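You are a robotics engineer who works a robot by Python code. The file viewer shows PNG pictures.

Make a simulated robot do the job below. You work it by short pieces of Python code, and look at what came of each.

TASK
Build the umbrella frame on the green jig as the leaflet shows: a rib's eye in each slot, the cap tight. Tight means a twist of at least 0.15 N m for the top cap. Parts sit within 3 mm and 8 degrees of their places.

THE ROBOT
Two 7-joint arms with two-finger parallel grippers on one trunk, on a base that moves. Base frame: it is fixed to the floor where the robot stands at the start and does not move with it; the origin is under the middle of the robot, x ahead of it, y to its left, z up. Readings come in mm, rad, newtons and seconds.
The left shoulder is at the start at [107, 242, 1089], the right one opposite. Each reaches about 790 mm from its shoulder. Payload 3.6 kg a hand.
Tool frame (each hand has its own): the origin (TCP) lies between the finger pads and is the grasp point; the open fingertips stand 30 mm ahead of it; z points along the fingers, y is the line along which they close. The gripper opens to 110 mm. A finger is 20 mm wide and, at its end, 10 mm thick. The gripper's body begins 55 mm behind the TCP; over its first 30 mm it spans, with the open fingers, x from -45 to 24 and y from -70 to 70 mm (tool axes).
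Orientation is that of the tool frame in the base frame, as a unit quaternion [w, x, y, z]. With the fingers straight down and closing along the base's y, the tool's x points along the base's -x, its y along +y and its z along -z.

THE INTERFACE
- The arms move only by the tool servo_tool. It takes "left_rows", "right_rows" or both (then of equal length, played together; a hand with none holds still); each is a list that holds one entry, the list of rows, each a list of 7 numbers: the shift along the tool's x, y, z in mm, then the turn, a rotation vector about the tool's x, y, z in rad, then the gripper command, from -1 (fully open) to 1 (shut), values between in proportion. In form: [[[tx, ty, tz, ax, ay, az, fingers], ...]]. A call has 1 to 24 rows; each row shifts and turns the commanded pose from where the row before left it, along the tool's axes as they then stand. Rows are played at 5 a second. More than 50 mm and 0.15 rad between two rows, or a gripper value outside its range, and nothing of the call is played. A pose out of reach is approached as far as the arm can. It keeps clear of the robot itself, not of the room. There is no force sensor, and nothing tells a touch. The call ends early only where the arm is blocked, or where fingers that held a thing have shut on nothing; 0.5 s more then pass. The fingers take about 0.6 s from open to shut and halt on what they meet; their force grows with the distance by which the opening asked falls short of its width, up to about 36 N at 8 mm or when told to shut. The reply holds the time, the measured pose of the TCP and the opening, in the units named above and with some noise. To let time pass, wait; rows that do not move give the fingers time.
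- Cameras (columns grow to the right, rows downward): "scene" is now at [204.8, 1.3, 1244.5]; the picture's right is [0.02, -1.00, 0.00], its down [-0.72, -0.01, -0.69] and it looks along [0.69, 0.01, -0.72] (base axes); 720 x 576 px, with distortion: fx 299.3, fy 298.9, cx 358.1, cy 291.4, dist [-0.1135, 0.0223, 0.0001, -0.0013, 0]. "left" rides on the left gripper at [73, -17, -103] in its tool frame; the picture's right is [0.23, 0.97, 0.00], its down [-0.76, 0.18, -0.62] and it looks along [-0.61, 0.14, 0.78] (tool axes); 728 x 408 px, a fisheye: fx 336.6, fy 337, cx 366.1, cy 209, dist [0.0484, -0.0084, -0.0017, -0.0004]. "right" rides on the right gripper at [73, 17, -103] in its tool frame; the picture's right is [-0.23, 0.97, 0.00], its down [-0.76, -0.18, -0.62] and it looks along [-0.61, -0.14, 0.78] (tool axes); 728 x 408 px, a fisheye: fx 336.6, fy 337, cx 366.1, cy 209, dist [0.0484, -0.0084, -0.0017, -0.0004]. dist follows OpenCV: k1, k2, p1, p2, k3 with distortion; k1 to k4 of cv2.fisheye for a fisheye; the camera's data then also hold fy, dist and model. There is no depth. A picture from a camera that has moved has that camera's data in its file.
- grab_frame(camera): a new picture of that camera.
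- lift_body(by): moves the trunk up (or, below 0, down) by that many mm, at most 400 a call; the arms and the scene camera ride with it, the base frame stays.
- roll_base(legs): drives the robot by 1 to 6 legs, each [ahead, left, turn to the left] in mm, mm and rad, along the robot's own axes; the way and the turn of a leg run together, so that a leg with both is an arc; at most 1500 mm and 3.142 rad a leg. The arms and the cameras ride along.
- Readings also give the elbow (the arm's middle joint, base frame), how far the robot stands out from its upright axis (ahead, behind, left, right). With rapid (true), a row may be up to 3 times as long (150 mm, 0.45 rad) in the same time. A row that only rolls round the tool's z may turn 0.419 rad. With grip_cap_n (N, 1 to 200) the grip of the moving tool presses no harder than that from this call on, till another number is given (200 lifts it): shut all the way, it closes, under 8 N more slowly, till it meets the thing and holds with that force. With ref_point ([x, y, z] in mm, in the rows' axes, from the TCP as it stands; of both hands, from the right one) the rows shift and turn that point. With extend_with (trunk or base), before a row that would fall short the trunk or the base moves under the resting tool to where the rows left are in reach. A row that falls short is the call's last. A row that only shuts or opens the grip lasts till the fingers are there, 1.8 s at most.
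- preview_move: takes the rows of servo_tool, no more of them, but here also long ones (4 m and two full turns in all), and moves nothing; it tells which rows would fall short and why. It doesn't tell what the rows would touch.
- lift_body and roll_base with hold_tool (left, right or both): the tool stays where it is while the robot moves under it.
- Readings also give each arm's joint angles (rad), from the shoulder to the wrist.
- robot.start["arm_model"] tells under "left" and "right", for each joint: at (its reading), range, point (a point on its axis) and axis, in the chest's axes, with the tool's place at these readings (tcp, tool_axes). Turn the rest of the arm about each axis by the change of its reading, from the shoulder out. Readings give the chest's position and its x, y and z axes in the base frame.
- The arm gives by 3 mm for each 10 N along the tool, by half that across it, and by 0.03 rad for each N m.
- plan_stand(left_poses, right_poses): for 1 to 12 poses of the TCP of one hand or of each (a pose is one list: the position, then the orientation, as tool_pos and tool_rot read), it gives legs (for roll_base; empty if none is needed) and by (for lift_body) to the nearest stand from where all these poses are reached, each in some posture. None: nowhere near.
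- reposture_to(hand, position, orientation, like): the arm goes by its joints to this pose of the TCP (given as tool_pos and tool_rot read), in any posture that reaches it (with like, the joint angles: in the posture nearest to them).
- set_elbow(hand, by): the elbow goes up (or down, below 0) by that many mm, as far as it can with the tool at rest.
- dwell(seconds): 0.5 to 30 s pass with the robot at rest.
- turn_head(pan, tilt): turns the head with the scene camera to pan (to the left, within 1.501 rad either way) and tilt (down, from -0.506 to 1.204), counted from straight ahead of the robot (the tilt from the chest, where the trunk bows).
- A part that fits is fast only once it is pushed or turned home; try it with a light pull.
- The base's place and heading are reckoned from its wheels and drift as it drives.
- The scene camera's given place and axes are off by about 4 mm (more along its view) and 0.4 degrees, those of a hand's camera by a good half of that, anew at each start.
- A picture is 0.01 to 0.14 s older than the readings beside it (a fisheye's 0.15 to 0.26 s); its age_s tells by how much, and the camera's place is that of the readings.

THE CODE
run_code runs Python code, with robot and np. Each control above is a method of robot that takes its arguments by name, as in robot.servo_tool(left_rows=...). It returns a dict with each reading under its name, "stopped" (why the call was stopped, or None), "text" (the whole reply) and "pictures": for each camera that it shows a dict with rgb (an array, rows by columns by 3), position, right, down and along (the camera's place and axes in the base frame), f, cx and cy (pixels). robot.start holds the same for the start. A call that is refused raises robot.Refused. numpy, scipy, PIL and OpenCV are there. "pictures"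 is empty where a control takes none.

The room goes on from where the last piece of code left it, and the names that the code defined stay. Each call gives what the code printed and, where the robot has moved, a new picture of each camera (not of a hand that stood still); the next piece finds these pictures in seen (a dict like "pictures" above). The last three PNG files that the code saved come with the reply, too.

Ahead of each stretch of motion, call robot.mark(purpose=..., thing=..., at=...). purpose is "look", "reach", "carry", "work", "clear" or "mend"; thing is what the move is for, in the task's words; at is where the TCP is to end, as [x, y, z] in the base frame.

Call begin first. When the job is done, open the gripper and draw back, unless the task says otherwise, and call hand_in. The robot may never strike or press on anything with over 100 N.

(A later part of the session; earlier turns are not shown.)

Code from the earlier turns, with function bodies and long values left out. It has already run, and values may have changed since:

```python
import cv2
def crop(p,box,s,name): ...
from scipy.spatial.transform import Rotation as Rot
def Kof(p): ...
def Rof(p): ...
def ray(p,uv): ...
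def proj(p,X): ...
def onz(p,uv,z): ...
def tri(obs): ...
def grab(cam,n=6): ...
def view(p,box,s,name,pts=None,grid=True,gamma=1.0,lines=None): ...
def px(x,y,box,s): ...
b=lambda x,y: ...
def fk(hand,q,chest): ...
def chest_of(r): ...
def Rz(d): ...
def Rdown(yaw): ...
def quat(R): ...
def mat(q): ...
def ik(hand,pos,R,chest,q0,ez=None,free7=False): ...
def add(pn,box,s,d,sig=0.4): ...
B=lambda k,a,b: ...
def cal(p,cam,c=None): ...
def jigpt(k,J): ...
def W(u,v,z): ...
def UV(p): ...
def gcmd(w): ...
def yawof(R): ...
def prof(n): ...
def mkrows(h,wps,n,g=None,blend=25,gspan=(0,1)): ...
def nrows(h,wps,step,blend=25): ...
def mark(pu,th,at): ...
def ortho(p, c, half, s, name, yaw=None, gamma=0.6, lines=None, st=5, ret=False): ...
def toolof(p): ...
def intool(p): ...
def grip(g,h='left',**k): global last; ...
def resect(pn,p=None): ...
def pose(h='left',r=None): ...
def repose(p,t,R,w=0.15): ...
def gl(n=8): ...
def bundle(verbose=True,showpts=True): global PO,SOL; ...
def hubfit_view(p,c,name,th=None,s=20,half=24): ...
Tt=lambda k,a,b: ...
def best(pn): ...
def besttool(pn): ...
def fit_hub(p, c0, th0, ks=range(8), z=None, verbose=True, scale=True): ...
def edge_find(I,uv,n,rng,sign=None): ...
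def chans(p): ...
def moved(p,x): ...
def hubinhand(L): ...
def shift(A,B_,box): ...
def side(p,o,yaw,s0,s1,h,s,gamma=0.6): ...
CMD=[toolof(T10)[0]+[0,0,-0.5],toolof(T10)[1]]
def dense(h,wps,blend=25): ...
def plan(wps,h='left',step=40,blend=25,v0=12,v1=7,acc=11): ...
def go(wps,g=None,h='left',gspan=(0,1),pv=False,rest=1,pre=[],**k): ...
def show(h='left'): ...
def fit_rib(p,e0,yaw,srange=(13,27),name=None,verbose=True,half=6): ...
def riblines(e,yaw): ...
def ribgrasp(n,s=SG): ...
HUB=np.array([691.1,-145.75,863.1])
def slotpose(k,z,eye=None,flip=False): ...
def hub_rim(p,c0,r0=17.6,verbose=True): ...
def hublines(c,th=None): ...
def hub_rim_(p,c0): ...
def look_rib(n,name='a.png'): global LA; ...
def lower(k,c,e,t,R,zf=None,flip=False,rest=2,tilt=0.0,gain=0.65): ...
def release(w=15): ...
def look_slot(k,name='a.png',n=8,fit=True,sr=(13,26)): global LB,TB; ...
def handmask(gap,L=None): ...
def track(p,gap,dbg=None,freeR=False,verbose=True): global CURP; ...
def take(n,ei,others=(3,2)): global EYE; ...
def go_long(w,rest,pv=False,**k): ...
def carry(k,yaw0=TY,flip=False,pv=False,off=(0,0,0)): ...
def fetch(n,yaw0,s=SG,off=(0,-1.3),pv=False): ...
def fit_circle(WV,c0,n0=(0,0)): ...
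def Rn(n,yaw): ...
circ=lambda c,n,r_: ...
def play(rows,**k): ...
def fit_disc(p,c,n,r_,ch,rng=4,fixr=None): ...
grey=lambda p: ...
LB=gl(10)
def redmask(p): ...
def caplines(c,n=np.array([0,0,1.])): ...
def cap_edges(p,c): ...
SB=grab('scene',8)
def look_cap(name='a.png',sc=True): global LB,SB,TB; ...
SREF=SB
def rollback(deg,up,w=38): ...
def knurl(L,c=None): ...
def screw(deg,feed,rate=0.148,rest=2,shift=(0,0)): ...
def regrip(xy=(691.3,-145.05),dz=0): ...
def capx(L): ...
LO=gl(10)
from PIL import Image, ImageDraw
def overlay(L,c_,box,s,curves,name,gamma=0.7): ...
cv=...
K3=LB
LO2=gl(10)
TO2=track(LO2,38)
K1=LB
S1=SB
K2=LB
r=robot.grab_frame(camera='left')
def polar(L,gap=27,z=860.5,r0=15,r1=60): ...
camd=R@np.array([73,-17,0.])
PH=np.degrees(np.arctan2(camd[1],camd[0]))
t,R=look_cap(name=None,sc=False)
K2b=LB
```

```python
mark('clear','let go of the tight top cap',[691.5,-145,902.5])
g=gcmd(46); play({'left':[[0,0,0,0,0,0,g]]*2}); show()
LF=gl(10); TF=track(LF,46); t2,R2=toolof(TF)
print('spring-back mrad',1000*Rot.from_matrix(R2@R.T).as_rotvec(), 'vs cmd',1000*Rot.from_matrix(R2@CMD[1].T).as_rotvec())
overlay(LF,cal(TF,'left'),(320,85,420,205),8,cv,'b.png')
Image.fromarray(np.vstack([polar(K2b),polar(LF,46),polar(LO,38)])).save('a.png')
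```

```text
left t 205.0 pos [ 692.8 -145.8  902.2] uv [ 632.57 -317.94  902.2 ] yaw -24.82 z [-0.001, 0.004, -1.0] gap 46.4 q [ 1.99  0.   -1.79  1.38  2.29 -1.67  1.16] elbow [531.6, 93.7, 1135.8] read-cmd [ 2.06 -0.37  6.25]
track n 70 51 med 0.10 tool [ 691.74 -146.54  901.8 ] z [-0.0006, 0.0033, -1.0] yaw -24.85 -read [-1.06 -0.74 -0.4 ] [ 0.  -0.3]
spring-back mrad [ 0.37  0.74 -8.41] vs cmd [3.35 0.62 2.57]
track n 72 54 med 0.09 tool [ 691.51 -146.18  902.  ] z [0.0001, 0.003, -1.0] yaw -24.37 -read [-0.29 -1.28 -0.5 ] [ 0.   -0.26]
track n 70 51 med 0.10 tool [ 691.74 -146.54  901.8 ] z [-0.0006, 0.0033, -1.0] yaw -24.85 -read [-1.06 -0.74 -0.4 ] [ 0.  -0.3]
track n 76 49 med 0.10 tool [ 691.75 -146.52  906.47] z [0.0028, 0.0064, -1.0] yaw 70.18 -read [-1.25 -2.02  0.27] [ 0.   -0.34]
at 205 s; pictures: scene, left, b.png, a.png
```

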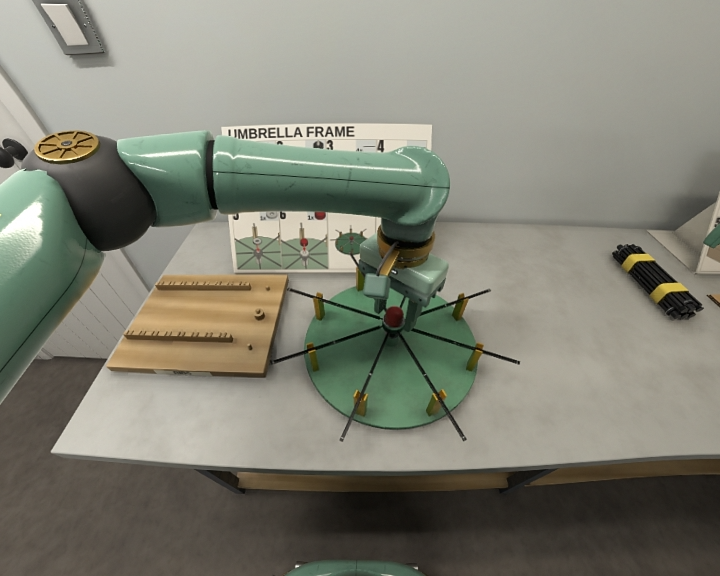

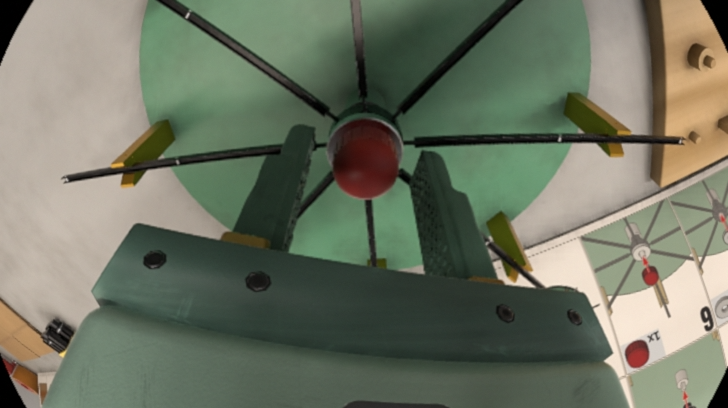

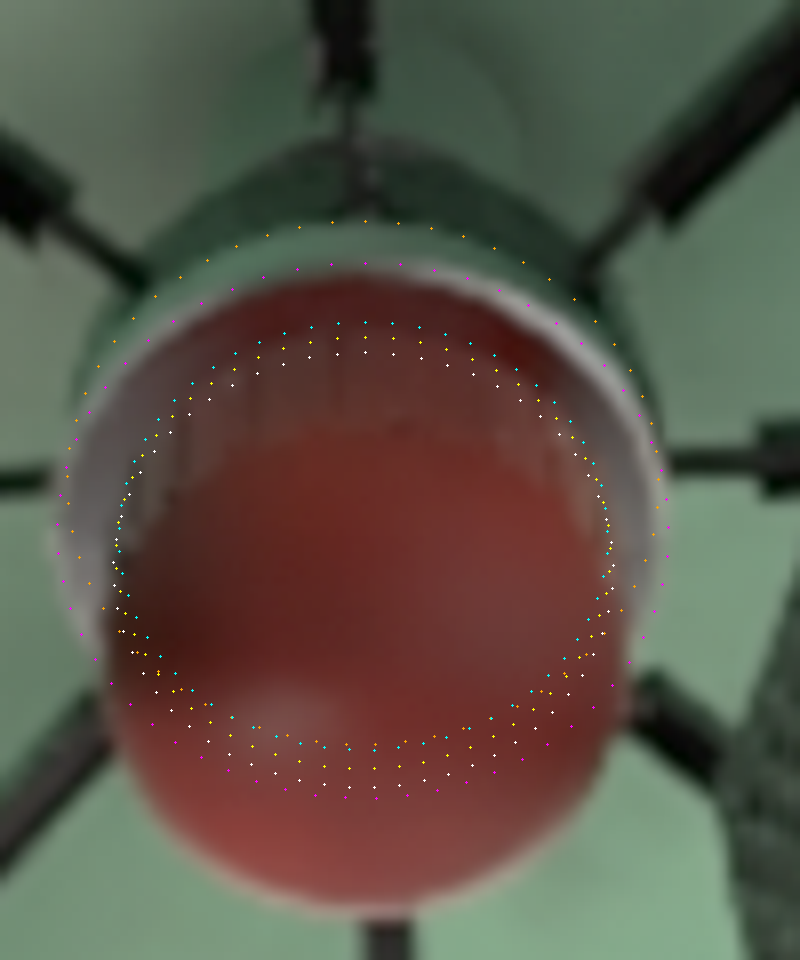

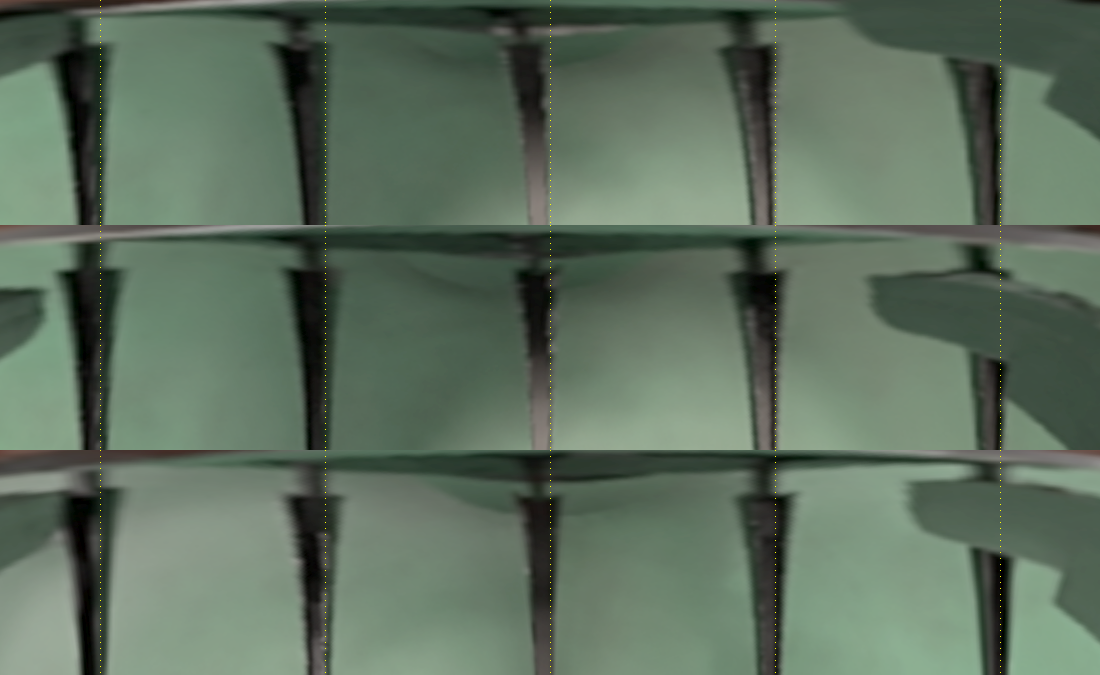

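```python
mark('clear','draw back from the finished umbrella frame',[630,20,1066])
Rr=CMD[1].copy()
wps=[(np.r_[CMD[0][:2],965],Rr),(np.array([630,20,1060.]),Rr)]
go(wps,g=-1,gspan=(0.25,0.9),pv=True)
```

```text
11 every row is in reach
at 205 s; pictures: scene
```

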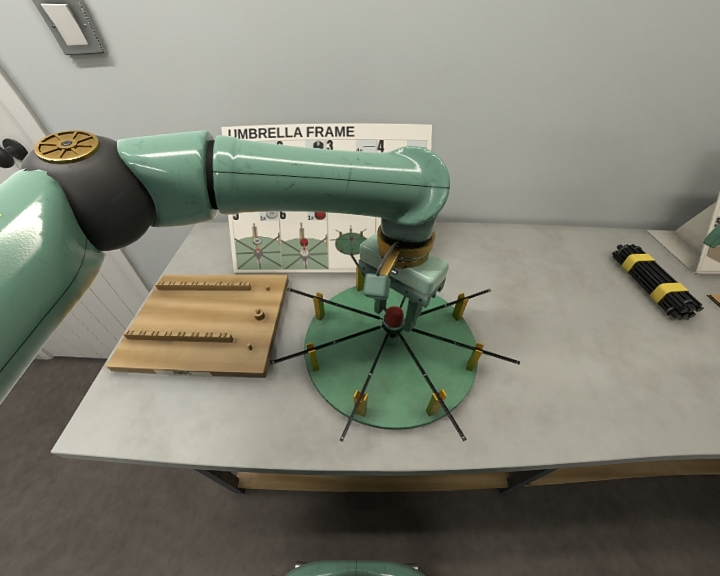

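```python
rows,Pq=plan(wps,'left')
p=CMD[0].copy(); ok=True
for r_ in rows:
    p=p+Rr@np.array(r_[:3]); lat=np.linalg.norm(p[:2]-CMD[0][:2]); print((p-CMD[0]).round(1))
    if p[2]-CMD[0][2]<35 and lat>3: ok=False
if ok:
    go(wps,g=-1,gspan=(0.25,0.9),rest=2)
    SF=grab('scene',10); LG=gl(10)
    view(SF,(250,230,540,450),4,'a.png',gamma=0.8)
    view(LG,(0,0,728,408),2,'b.png')
    view(SF,(365,290,425,350),14,'c.png',gamma=0.7)
```

```text
[ 0.   0.  10.3]
[ 0.   0.  30.1]
[-0.7  1.9 58.1]
[-8.2 22.2 81.8]
[-19.4  52.9  99.4]
[-30.7  83.5 117. ]
[-40.7 110.9 132.7]
[-48.7 132.7 145.3]
[-54.7 149.1 154.7]
[-58.7 160.  160.9]
[-60.7 165.4 164.1]
left t 208.0 pos [ 631.1   21.4 1066.2] uv [ 615.63 -140.52 1066.2 ] yaw -24.82 z [0.001, 0.004, -1.0] gap 109.9 q [ 2.36  0.53 -1.73  1.73  2.69 -1.98  1.13] elbow [432.8, 232.3, 1228.9] read-cmd [1.1 1.4 6.2]
at 208 s; pictures: scene, left, a.png, b.png, c.png
```

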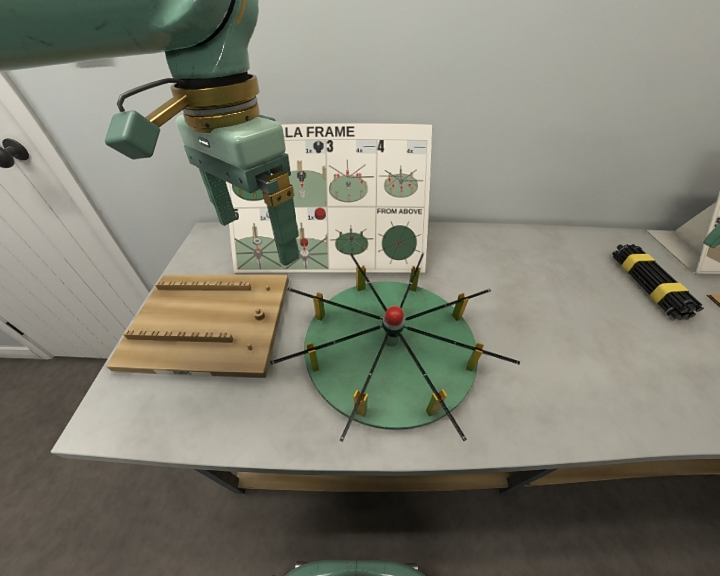

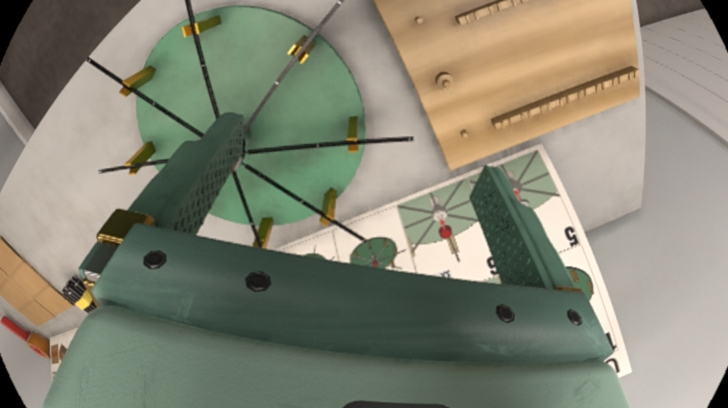

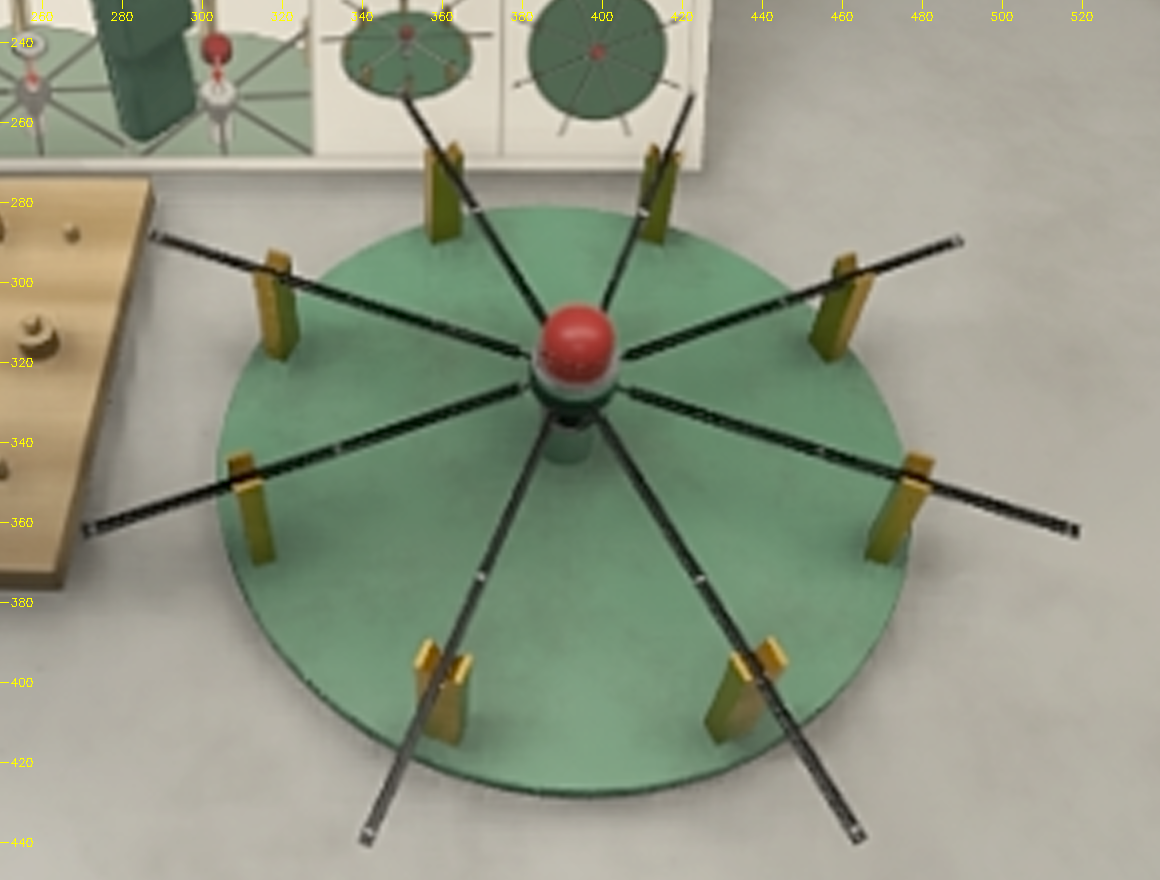

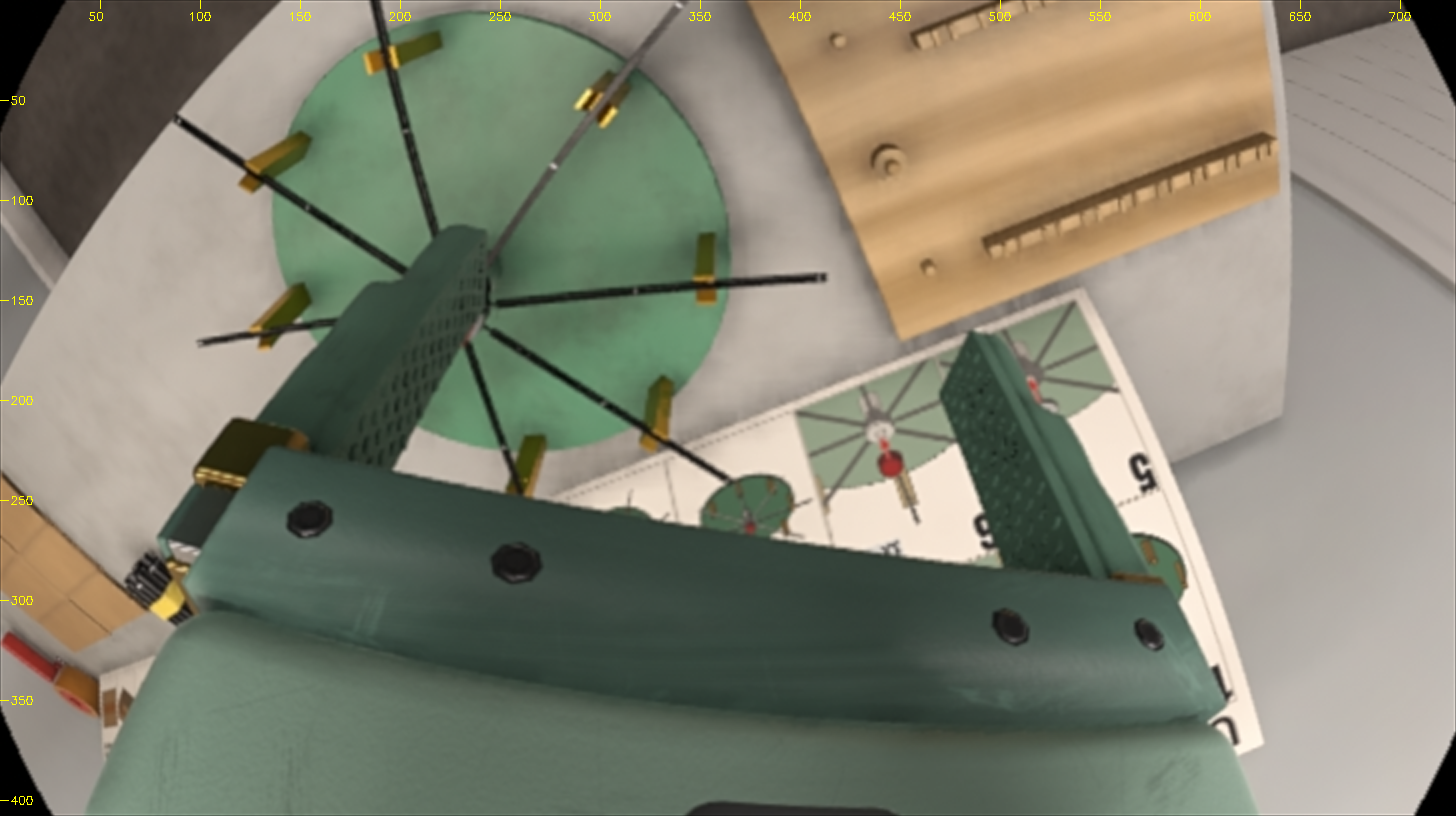

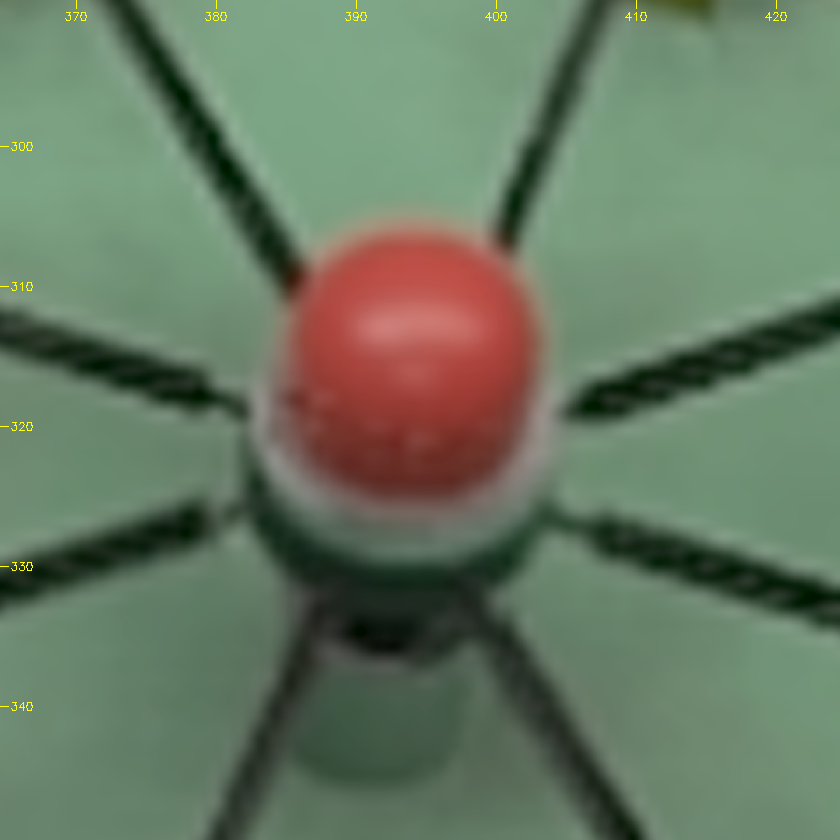

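```python
from scipy.optimize import least_squares
tips=np.array([[153,235],[406,95],[691,96],[959,240],[1075,531],[860,838],[366,840],[86,530]])/4+[250,230]-0.5
P=[]
for u in tips:
    s=least_squares(lambda x: proj(SF,np.array([[x[0],x[1],860.5]]))[0]-u,[690,-146]); P.append(s.x)
P=np.array(P); c=P.mean(0); d=P-c
ang=np.degrees(np.arctan2(d[:,1],d[:,0]))
print('centre',c,'radii',np.linalg.norm(d,axis=1).round(1),'spacing',((-np.diff(np.r_[ang,ang[0]]))%360).round(1))
```

```text
centre [ 685.59 -140.98] radii [199.9 192.3 193.4 198.6 198.3 198.1 196.9 198. ] spacing [45.  44.3 44.9 45.  45.1 45.6 45.4 44.8]
at 208 s; pictures: none, as the robot has not moved
```

```python
view(SF,(340,242,432,292),13,'a.png',gamma=0.9)
riv=np.array([[455,331],[476,210],[643,212],[785,301],[822,451],[699,578],[481,576],[339,448]])/4+[250,230]-0.5
Q=np.array([least_squares(lambda x: proj(SF,np.array([[x[0],x[1],860.5]]))[0]-u,[690,-146]).x for u in riv])
c=Q.mean(0); print(c,np.linalg.norm(Q-c,axis=1).round(1),np.linalg.norm(P-c,axis=1).round(1))
```

```text
[ 686.62 -146.54] [ 58.6 104.9 100.1  97.1  95.5  96.5 100.6 104.9] [205.3 194.8 191.7 193.6 193.  195.6 198.8 203.1]
at 208 s; pictures: a.png
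```

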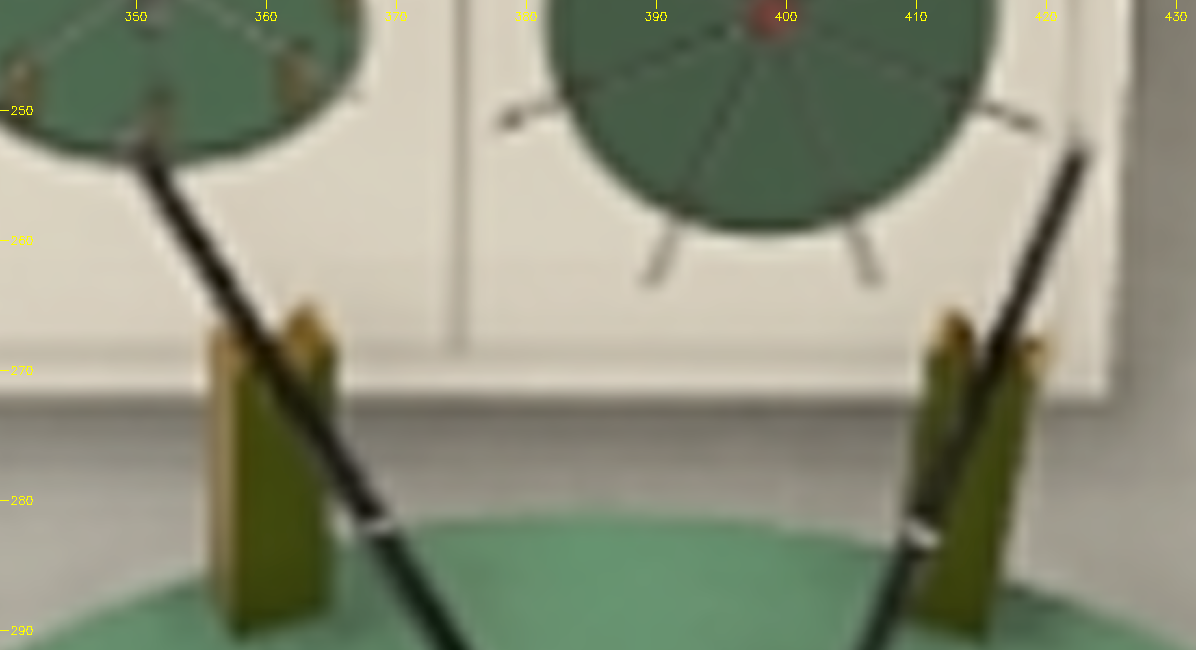

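```python
s=least_squares(lambda x: np.linalg.norm(Q[1:]-x[:2],axis=1)-x[2],[687,-141,100]); c=s.x[:2]
tips[1]=np.array([137,135])/13+[340,242]-0.5; tips[2]=np.array([1084,137])/13+[340,242]-0.5
P=np.array([least_squares(lambda x: proj(SF,np.array([[x[0],x[1],860.5]]))[0]-u,[690,-146]).x for u in tips])
print(s.x,'rivets',np.linalg.norm(Q[1:]-c,axis=1).round(1),'tips',np.linalg.norm(P-c,axis=1).round(1))
```

```text
[ 687.38 -141.07  100.64] rivets [100.9  99.9 101.  101.  100.3 100.4 100.9] tips [199.8 195.7 196.8 197.4 198.5 199.4 198.7 199.2]
at 208 s; pictures: none, as the robot has not moved
```

Request:
hand_in()

```text
Handed in.
```

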